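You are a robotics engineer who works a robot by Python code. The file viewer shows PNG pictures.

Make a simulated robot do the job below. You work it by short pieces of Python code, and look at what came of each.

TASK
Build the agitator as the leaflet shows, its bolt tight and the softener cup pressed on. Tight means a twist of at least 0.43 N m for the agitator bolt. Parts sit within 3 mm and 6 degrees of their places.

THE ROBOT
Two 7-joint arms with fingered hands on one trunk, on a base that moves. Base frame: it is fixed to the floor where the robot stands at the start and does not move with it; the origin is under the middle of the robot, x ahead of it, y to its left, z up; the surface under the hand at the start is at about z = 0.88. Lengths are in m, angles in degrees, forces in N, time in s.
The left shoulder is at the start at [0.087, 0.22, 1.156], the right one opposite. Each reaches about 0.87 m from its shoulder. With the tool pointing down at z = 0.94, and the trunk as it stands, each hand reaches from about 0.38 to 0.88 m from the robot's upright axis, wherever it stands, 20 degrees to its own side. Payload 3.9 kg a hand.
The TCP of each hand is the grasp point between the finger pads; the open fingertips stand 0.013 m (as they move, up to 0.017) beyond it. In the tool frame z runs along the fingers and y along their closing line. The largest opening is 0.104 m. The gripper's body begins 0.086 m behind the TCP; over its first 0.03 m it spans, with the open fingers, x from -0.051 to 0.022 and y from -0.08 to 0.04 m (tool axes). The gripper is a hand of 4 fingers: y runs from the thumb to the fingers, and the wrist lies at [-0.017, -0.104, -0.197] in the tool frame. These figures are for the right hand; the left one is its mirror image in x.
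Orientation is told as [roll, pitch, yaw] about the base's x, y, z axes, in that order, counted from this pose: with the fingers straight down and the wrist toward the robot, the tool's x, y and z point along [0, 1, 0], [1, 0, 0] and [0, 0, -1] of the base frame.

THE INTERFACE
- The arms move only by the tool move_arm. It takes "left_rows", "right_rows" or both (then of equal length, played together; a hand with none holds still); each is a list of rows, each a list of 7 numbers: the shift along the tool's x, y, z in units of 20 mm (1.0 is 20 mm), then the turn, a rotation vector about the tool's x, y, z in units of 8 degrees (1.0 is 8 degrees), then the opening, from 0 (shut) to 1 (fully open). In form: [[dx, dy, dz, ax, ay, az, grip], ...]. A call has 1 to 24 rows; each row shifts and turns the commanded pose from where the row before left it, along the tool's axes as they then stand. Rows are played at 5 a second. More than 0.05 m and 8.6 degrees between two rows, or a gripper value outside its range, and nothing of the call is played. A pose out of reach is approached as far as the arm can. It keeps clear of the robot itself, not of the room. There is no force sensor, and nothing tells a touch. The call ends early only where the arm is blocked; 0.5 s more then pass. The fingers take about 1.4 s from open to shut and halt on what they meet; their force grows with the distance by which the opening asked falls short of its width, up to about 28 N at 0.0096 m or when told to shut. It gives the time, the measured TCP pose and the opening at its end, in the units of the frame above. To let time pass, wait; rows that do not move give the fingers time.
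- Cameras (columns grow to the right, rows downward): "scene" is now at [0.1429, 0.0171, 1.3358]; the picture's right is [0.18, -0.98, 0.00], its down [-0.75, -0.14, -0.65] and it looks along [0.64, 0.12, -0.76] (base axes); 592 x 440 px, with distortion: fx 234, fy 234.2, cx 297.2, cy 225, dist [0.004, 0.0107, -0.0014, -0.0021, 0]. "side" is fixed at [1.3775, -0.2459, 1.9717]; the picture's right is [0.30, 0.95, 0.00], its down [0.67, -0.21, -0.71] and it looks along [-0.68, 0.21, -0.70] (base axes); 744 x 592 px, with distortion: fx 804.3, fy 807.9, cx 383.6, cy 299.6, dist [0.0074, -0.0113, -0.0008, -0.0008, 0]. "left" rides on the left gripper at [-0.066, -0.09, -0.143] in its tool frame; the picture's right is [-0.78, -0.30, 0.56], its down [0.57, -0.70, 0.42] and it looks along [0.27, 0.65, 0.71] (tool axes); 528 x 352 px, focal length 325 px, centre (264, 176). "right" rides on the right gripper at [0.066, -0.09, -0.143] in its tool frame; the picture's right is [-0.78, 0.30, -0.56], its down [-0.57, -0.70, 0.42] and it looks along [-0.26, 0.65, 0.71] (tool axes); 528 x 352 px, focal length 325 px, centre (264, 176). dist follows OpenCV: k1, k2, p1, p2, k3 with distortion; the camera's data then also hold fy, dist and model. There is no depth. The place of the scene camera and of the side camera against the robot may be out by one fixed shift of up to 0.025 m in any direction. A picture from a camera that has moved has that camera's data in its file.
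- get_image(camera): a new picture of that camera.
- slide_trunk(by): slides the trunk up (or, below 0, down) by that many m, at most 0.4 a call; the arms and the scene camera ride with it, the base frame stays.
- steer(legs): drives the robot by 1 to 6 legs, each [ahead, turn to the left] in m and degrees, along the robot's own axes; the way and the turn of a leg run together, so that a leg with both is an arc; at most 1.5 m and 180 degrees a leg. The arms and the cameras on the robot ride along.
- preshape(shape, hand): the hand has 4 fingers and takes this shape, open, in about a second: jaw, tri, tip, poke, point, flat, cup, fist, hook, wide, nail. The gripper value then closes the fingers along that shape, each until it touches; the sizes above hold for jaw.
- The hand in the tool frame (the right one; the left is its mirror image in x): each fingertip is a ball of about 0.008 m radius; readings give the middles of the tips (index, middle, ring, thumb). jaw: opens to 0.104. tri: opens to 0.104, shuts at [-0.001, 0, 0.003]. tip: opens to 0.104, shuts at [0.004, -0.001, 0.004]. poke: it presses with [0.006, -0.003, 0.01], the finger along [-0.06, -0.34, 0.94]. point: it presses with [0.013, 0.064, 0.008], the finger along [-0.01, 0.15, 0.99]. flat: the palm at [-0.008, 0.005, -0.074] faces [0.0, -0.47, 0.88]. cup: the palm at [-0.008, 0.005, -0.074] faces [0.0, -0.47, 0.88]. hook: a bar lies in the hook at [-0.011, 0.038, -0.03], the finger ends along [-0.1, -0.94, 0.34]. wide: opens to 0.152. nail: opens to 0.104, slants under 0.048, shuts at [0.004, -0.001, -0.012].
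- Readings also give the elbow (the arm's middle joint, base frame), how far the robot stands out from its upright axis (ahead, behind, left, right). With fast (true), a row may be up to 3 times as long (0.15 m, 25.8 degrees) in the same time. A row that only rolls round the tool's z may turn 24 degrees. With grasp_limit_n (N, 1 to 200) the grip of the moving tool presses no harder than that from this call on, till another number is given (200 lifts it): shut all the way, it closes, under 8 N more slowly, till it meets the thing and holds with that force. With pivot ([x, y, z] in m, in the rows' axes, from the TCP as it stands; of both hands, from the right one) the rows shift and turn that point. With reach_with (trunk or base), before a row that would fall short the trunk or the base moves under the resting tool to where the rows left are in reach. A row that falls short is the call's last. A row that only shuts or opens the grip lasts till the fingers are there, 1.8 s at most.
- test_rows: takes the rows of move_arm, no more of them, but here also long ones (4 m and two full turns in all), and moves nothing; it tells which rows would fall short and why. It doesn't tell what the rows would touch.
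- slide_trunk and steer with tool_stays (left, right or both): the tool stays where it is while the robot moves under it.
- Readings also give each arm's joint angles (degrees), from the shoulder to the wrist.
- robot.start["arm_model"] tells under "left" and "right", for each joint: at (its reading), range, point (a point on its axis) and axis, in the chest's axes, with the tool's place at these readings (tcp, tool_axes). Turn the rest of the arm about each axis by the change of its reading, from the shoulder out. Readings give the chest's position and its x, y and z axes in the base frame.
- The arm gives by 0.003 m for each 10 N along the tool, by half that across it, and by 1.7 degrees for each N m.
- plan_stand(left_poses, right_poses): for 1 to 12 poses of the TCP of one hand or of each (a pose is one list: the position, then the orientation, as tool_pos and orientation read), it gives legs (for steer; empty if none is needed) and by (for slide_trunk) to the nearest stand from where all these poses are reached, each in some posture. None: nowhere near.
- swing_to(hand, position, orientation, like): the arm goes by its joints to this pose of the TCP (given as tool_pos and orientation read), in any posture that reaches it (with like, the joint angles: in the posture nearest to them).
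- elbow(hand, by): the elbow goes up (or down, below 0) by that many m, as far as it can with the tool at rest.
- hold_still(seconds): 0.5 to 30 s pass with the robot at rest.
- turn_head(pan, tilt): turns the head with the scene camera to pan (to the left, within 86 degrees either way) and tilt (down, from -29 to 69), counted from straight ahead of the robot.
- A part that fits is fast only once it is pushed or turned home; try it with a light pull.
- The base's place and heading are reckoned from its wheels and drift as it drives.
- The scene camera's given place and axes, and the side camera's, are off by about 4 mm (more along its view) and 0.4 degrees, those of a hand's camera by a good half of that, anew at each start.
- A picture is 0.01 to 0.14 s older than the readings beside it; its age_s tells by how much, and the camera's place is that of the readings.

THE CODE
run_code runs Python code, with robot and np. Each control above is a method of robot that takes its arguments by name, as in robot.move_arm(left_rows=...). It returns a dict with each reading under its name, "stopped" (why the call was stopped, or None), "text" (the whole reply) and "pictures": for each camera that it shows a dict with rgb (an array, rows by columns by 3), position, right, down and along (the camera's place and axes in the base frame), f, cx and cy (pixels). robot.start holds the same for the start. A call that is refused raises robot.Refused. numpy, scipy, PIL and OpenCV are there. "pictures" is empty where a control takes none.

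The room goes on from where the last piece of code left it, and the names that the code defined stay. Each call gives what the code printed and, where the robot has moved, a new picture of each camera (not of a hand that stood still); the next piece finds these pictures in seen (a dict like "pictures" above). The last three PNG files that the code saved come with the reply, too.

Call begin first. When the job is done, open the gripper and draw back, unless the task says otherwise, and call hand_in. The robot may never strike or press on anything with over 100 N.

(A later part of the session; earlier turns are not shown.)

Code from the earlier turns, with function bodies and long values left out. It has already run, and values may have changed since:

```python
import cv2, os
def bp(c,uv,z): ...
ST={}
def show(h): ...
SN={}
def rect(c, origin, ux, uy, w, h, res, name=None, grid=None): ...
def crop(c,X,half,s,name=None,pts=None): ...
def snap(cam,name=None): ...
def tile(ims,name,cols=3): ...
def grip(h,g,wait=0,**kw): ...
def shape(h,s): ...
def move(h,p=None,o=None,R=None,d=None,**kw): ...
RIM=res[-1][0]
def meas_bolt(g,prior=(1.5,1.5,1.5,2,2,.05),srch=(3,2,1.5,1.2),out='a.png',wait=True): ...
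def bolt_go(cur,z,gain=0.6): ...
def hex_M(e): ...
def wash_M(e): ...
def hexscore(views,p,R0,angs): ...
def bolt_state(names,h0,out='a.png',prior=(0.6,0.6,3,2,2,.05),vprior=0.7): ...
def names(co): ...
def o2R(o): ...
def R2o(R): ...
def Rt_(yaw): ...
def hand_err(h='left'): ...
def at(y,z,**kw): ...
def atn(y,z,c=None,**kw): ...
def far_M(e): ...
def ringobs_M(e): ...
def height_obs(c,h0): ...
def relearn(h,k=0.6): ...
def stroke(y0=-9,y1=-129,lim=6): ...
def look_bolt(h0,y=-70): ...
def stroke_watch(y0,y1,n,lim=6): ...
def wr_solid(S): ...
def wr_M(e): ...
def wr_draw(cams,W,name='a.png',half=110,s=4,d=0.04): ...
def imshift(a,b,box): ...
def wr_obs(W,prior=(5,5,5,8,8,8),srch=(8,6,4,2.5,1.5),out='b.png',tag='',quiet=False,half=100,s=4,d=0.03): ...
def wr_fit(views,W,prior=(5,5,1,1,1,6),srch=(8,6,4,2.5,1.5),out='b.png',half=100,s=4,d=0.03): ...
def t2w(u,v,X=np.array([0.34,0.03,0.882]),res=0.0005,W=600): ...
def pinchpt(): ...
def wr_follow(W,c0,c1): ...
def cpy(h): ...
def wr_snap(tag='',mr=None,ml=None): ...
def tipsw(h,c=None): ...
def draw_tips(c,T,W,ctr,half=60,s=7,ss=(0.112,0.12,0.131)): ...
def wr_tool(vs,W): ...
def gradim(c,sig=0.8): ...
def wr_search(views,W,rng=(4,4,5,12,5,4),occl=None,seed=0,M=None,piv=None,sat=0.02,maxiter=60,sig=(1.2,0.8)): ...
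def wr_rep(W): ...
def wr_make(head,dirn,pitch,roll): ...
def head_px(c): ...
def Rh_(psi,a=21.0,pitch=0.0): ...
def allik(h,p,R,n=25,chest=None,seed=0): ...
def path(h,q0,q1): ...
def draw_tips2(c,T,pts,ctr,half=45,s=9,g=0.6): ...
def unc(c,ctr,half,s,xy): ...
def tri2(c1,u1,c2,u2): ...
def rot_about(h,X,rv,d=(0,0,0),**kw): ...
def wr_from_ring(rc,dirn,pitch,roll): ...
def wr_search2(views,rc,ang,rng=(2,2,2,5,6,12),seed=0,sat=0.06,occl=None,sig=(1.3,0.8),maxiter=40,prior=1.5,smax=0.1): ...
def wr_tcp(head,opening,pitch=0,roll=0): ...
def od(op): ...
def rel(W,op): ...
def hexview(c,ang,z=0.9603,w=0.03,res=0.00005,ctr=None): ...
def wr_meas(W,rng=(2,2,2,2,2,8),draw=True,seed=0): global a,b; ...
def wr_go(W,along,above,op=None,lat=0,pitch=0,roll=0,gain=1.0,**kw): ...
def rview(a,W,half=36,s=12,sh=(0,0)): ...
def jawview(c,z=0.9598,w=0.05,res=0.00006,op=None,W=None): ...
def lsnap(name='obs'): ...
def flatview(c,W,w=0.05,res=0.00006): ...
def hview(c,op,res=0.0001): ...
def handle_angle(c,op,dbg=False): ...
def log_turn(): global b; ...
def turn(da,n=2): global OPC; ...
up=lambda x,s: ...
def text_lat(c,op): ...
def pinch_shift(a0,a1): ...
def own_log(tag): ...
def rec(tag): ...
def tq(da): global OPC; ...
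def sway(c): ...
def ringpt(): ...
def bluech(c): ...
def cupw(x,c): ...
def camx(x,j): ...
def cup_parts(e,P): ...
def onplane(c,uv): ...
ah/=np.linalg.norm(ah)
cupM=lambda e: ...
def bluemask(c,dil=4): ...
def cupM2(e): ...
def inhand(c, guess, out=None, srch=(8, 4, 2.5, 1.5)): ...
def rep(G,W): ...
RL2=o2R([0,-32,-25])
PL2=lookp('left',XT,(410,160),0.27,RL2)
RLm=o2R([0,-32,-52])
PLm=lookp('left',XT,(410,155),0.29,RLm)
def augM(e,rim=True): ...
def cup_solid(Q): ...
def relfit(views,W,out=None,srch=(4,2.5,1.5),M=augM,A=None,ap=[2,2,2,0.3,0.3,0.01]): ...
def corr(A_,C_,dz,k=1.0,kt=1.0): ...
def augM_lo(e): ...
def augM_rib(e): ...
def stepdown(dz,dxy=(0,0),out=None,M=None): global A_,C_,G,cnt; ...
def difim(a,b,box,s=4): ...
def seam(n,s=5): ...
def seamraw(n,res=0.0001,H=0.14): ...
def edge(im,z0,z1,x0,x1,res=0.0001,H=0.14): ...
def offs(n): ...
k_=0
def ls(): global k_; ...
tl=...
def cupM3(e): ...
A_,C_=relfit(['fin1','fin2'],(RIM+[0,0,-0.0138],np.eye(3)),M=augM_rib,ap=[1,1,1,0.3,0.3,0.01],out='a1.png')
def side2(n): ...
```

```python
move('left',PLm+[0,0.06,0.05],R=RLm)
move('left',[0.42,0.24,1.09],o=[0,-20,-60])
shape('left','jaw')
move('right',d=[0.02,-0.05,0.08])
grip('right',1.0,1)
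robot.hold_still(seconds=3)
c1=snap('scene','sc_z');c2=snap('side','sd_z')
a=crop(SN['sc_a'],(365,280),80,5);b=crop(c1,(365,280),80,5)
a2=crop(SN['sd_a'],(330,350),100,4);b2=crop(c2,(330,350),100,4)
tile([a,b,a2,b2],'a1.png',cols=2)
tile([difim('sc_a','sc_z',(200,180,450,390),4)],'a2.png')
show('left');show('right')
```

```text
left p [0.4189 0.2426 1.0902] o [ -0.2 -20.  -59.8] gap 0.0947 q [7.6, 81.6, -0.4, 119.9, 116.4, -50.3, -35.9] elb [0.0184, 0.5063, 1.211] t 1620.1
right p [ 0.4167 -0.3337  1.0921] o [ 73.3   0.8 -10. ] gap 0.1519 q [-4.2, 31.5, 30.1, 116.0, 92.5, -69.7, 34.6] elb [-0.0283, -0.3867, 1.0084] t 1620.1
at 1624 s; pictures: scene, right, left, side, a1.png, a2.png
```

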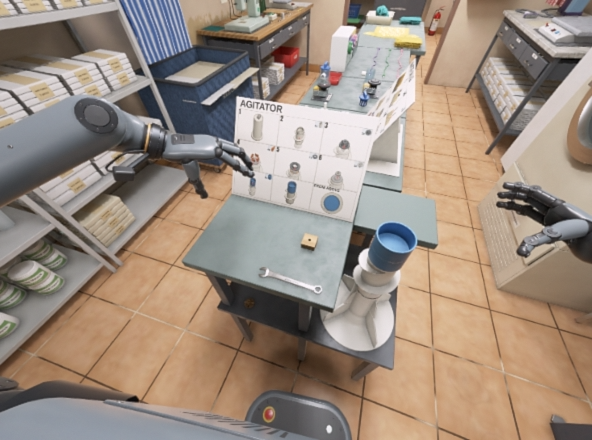

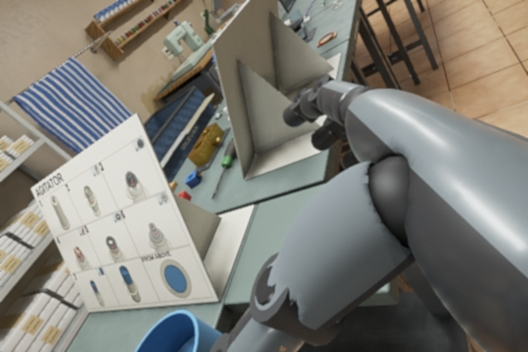

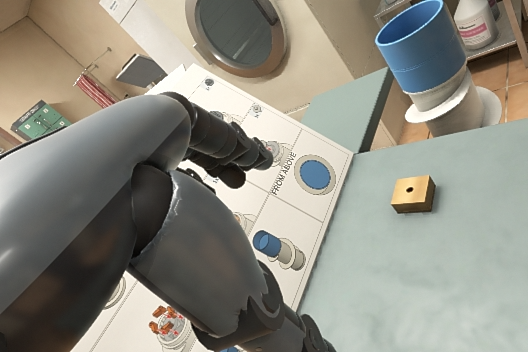

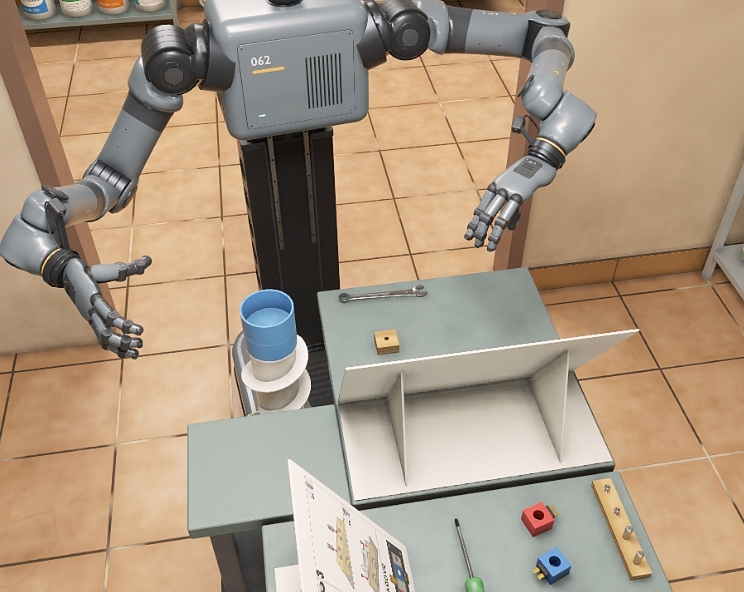

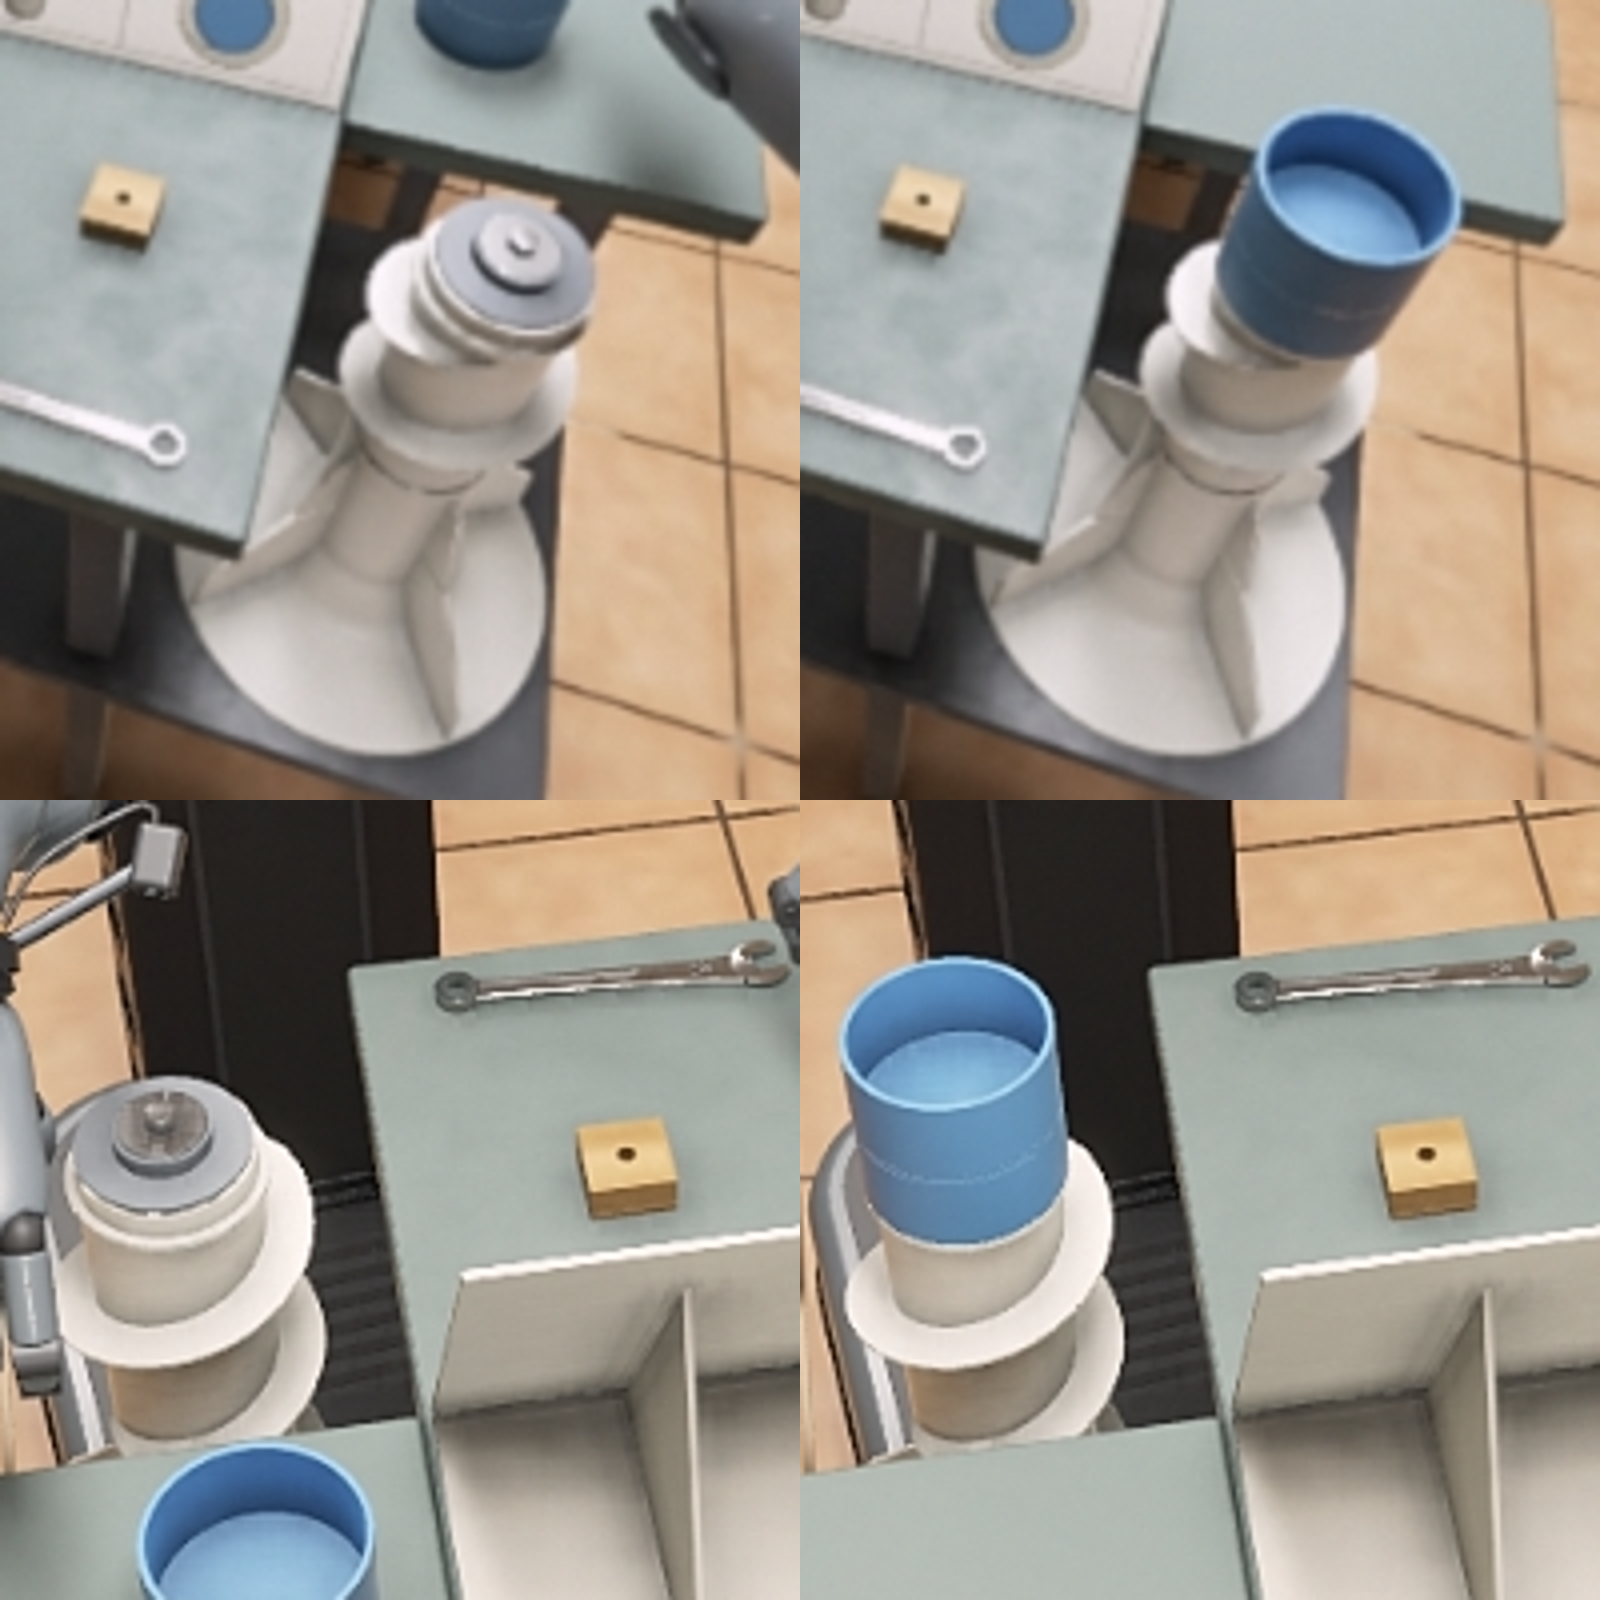

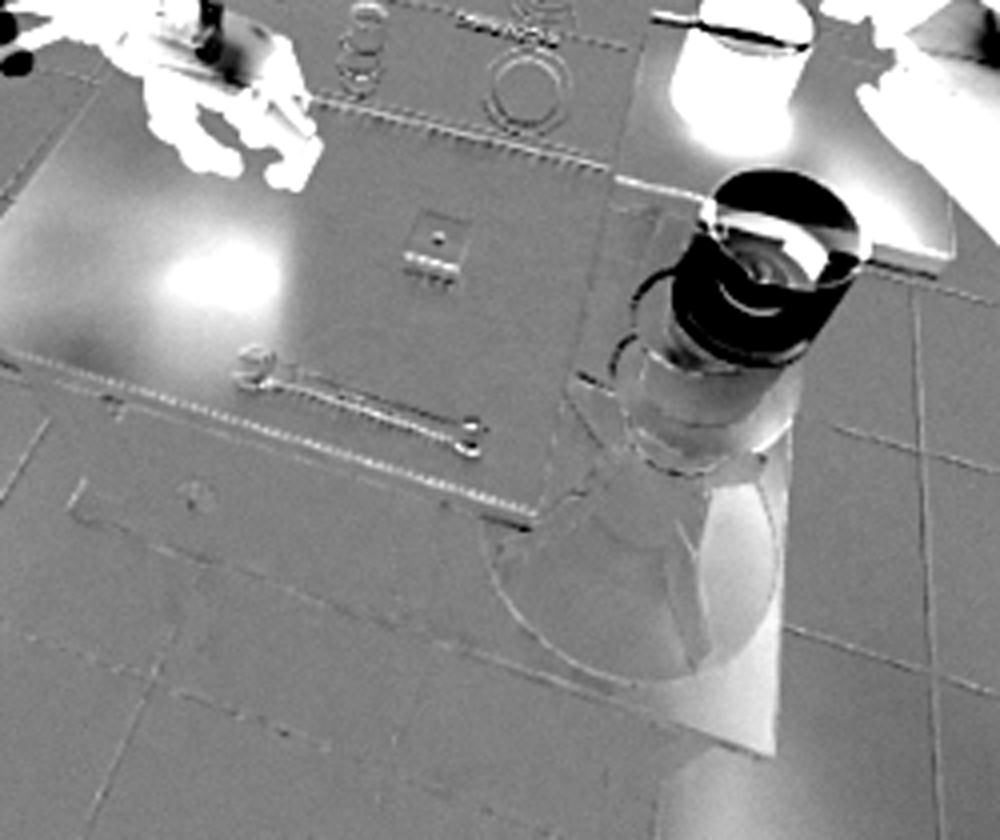

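```python
c0=dict(robot.start['pictures']['scene']); c0['cam']='scene'
print(c0['position'],c1['position'])
X=bp(c1,(249,302),0.5); print(X)
big=lambda c: cv2.resize(c['rgb'],None,fx=1.5,fy=1.5,interpolation=cv2.INTER_CUBIC)
tile([big(c0),big(c1)],'a1.png')
print([k for k in SN if SN[k].get('cam')=='scene'][:12])
first=[k for k in SN if SN[k].get('cam')=='scene'][:5]
tile([crop(SN[k],X,30,8) for k in first]+[crop(c1,X,30,8)],'a2.png')
```

```text
[0.1429 0.0171 1.3358] [0.0416 0.0169 1.4375]
[0.3792 0.2802 0.5   ]
['sc', 'sc_a', 'sc2', 'sc3', 'so2', 'sc_z']
at 1624 s; pictures: a1.png, a2.png
```

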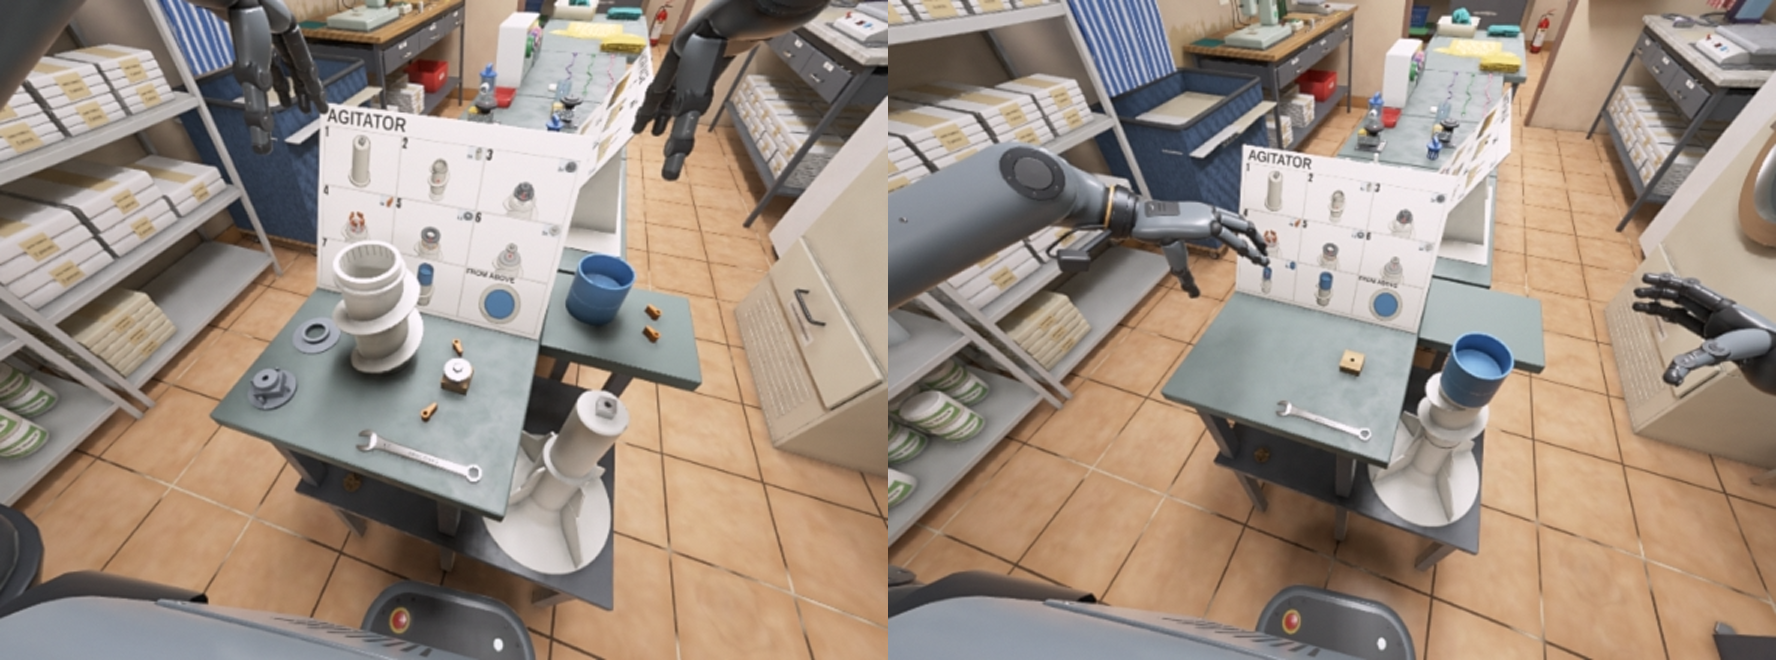

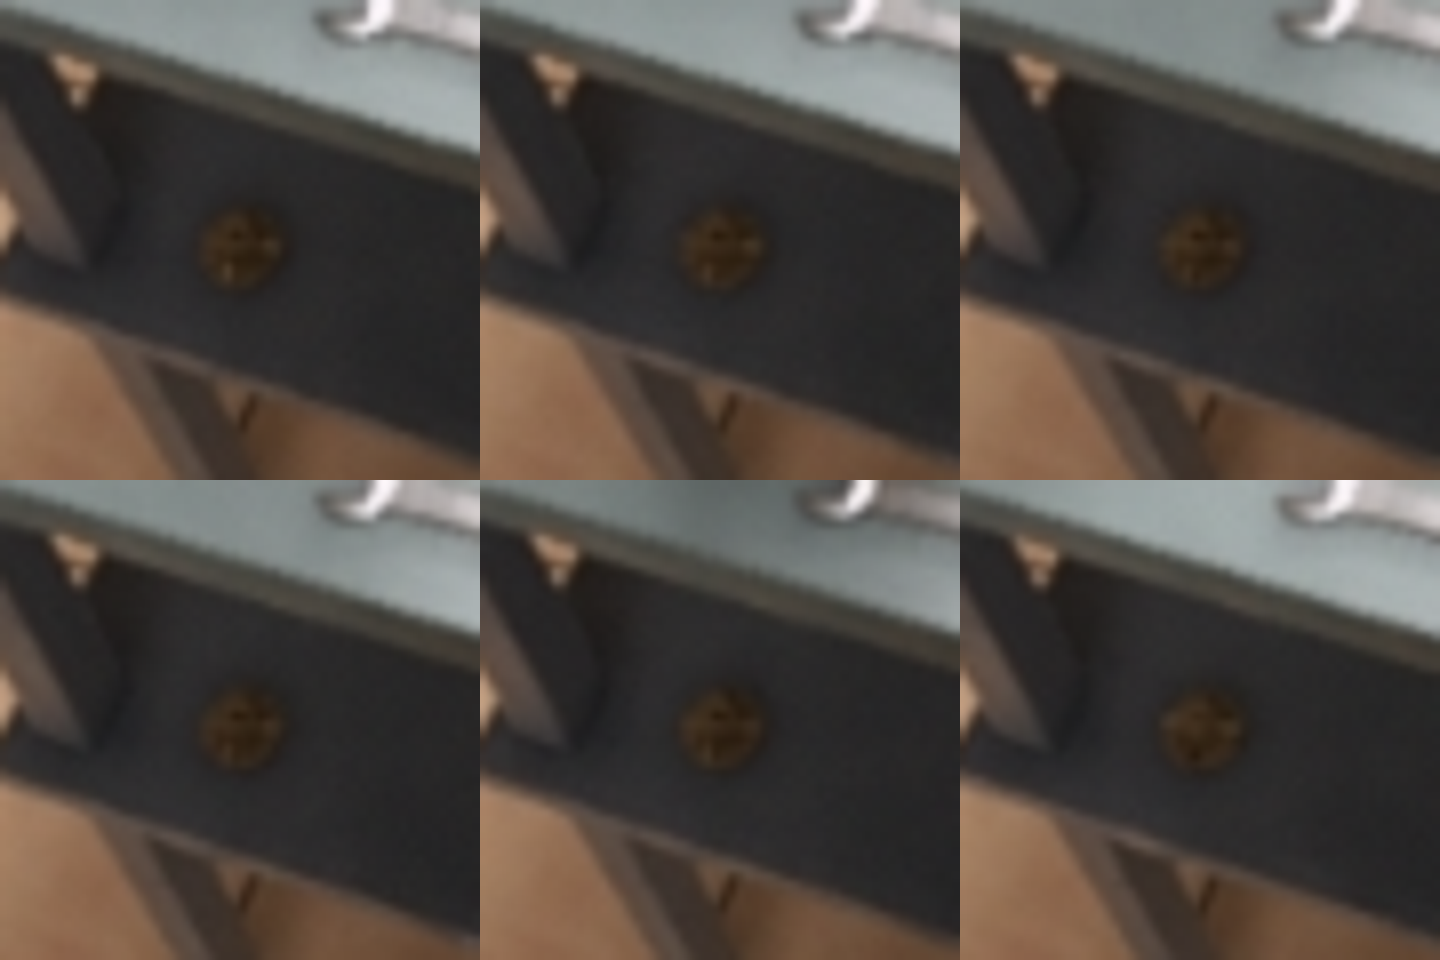

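Request:
hand_in()

```text
Handed in.
```

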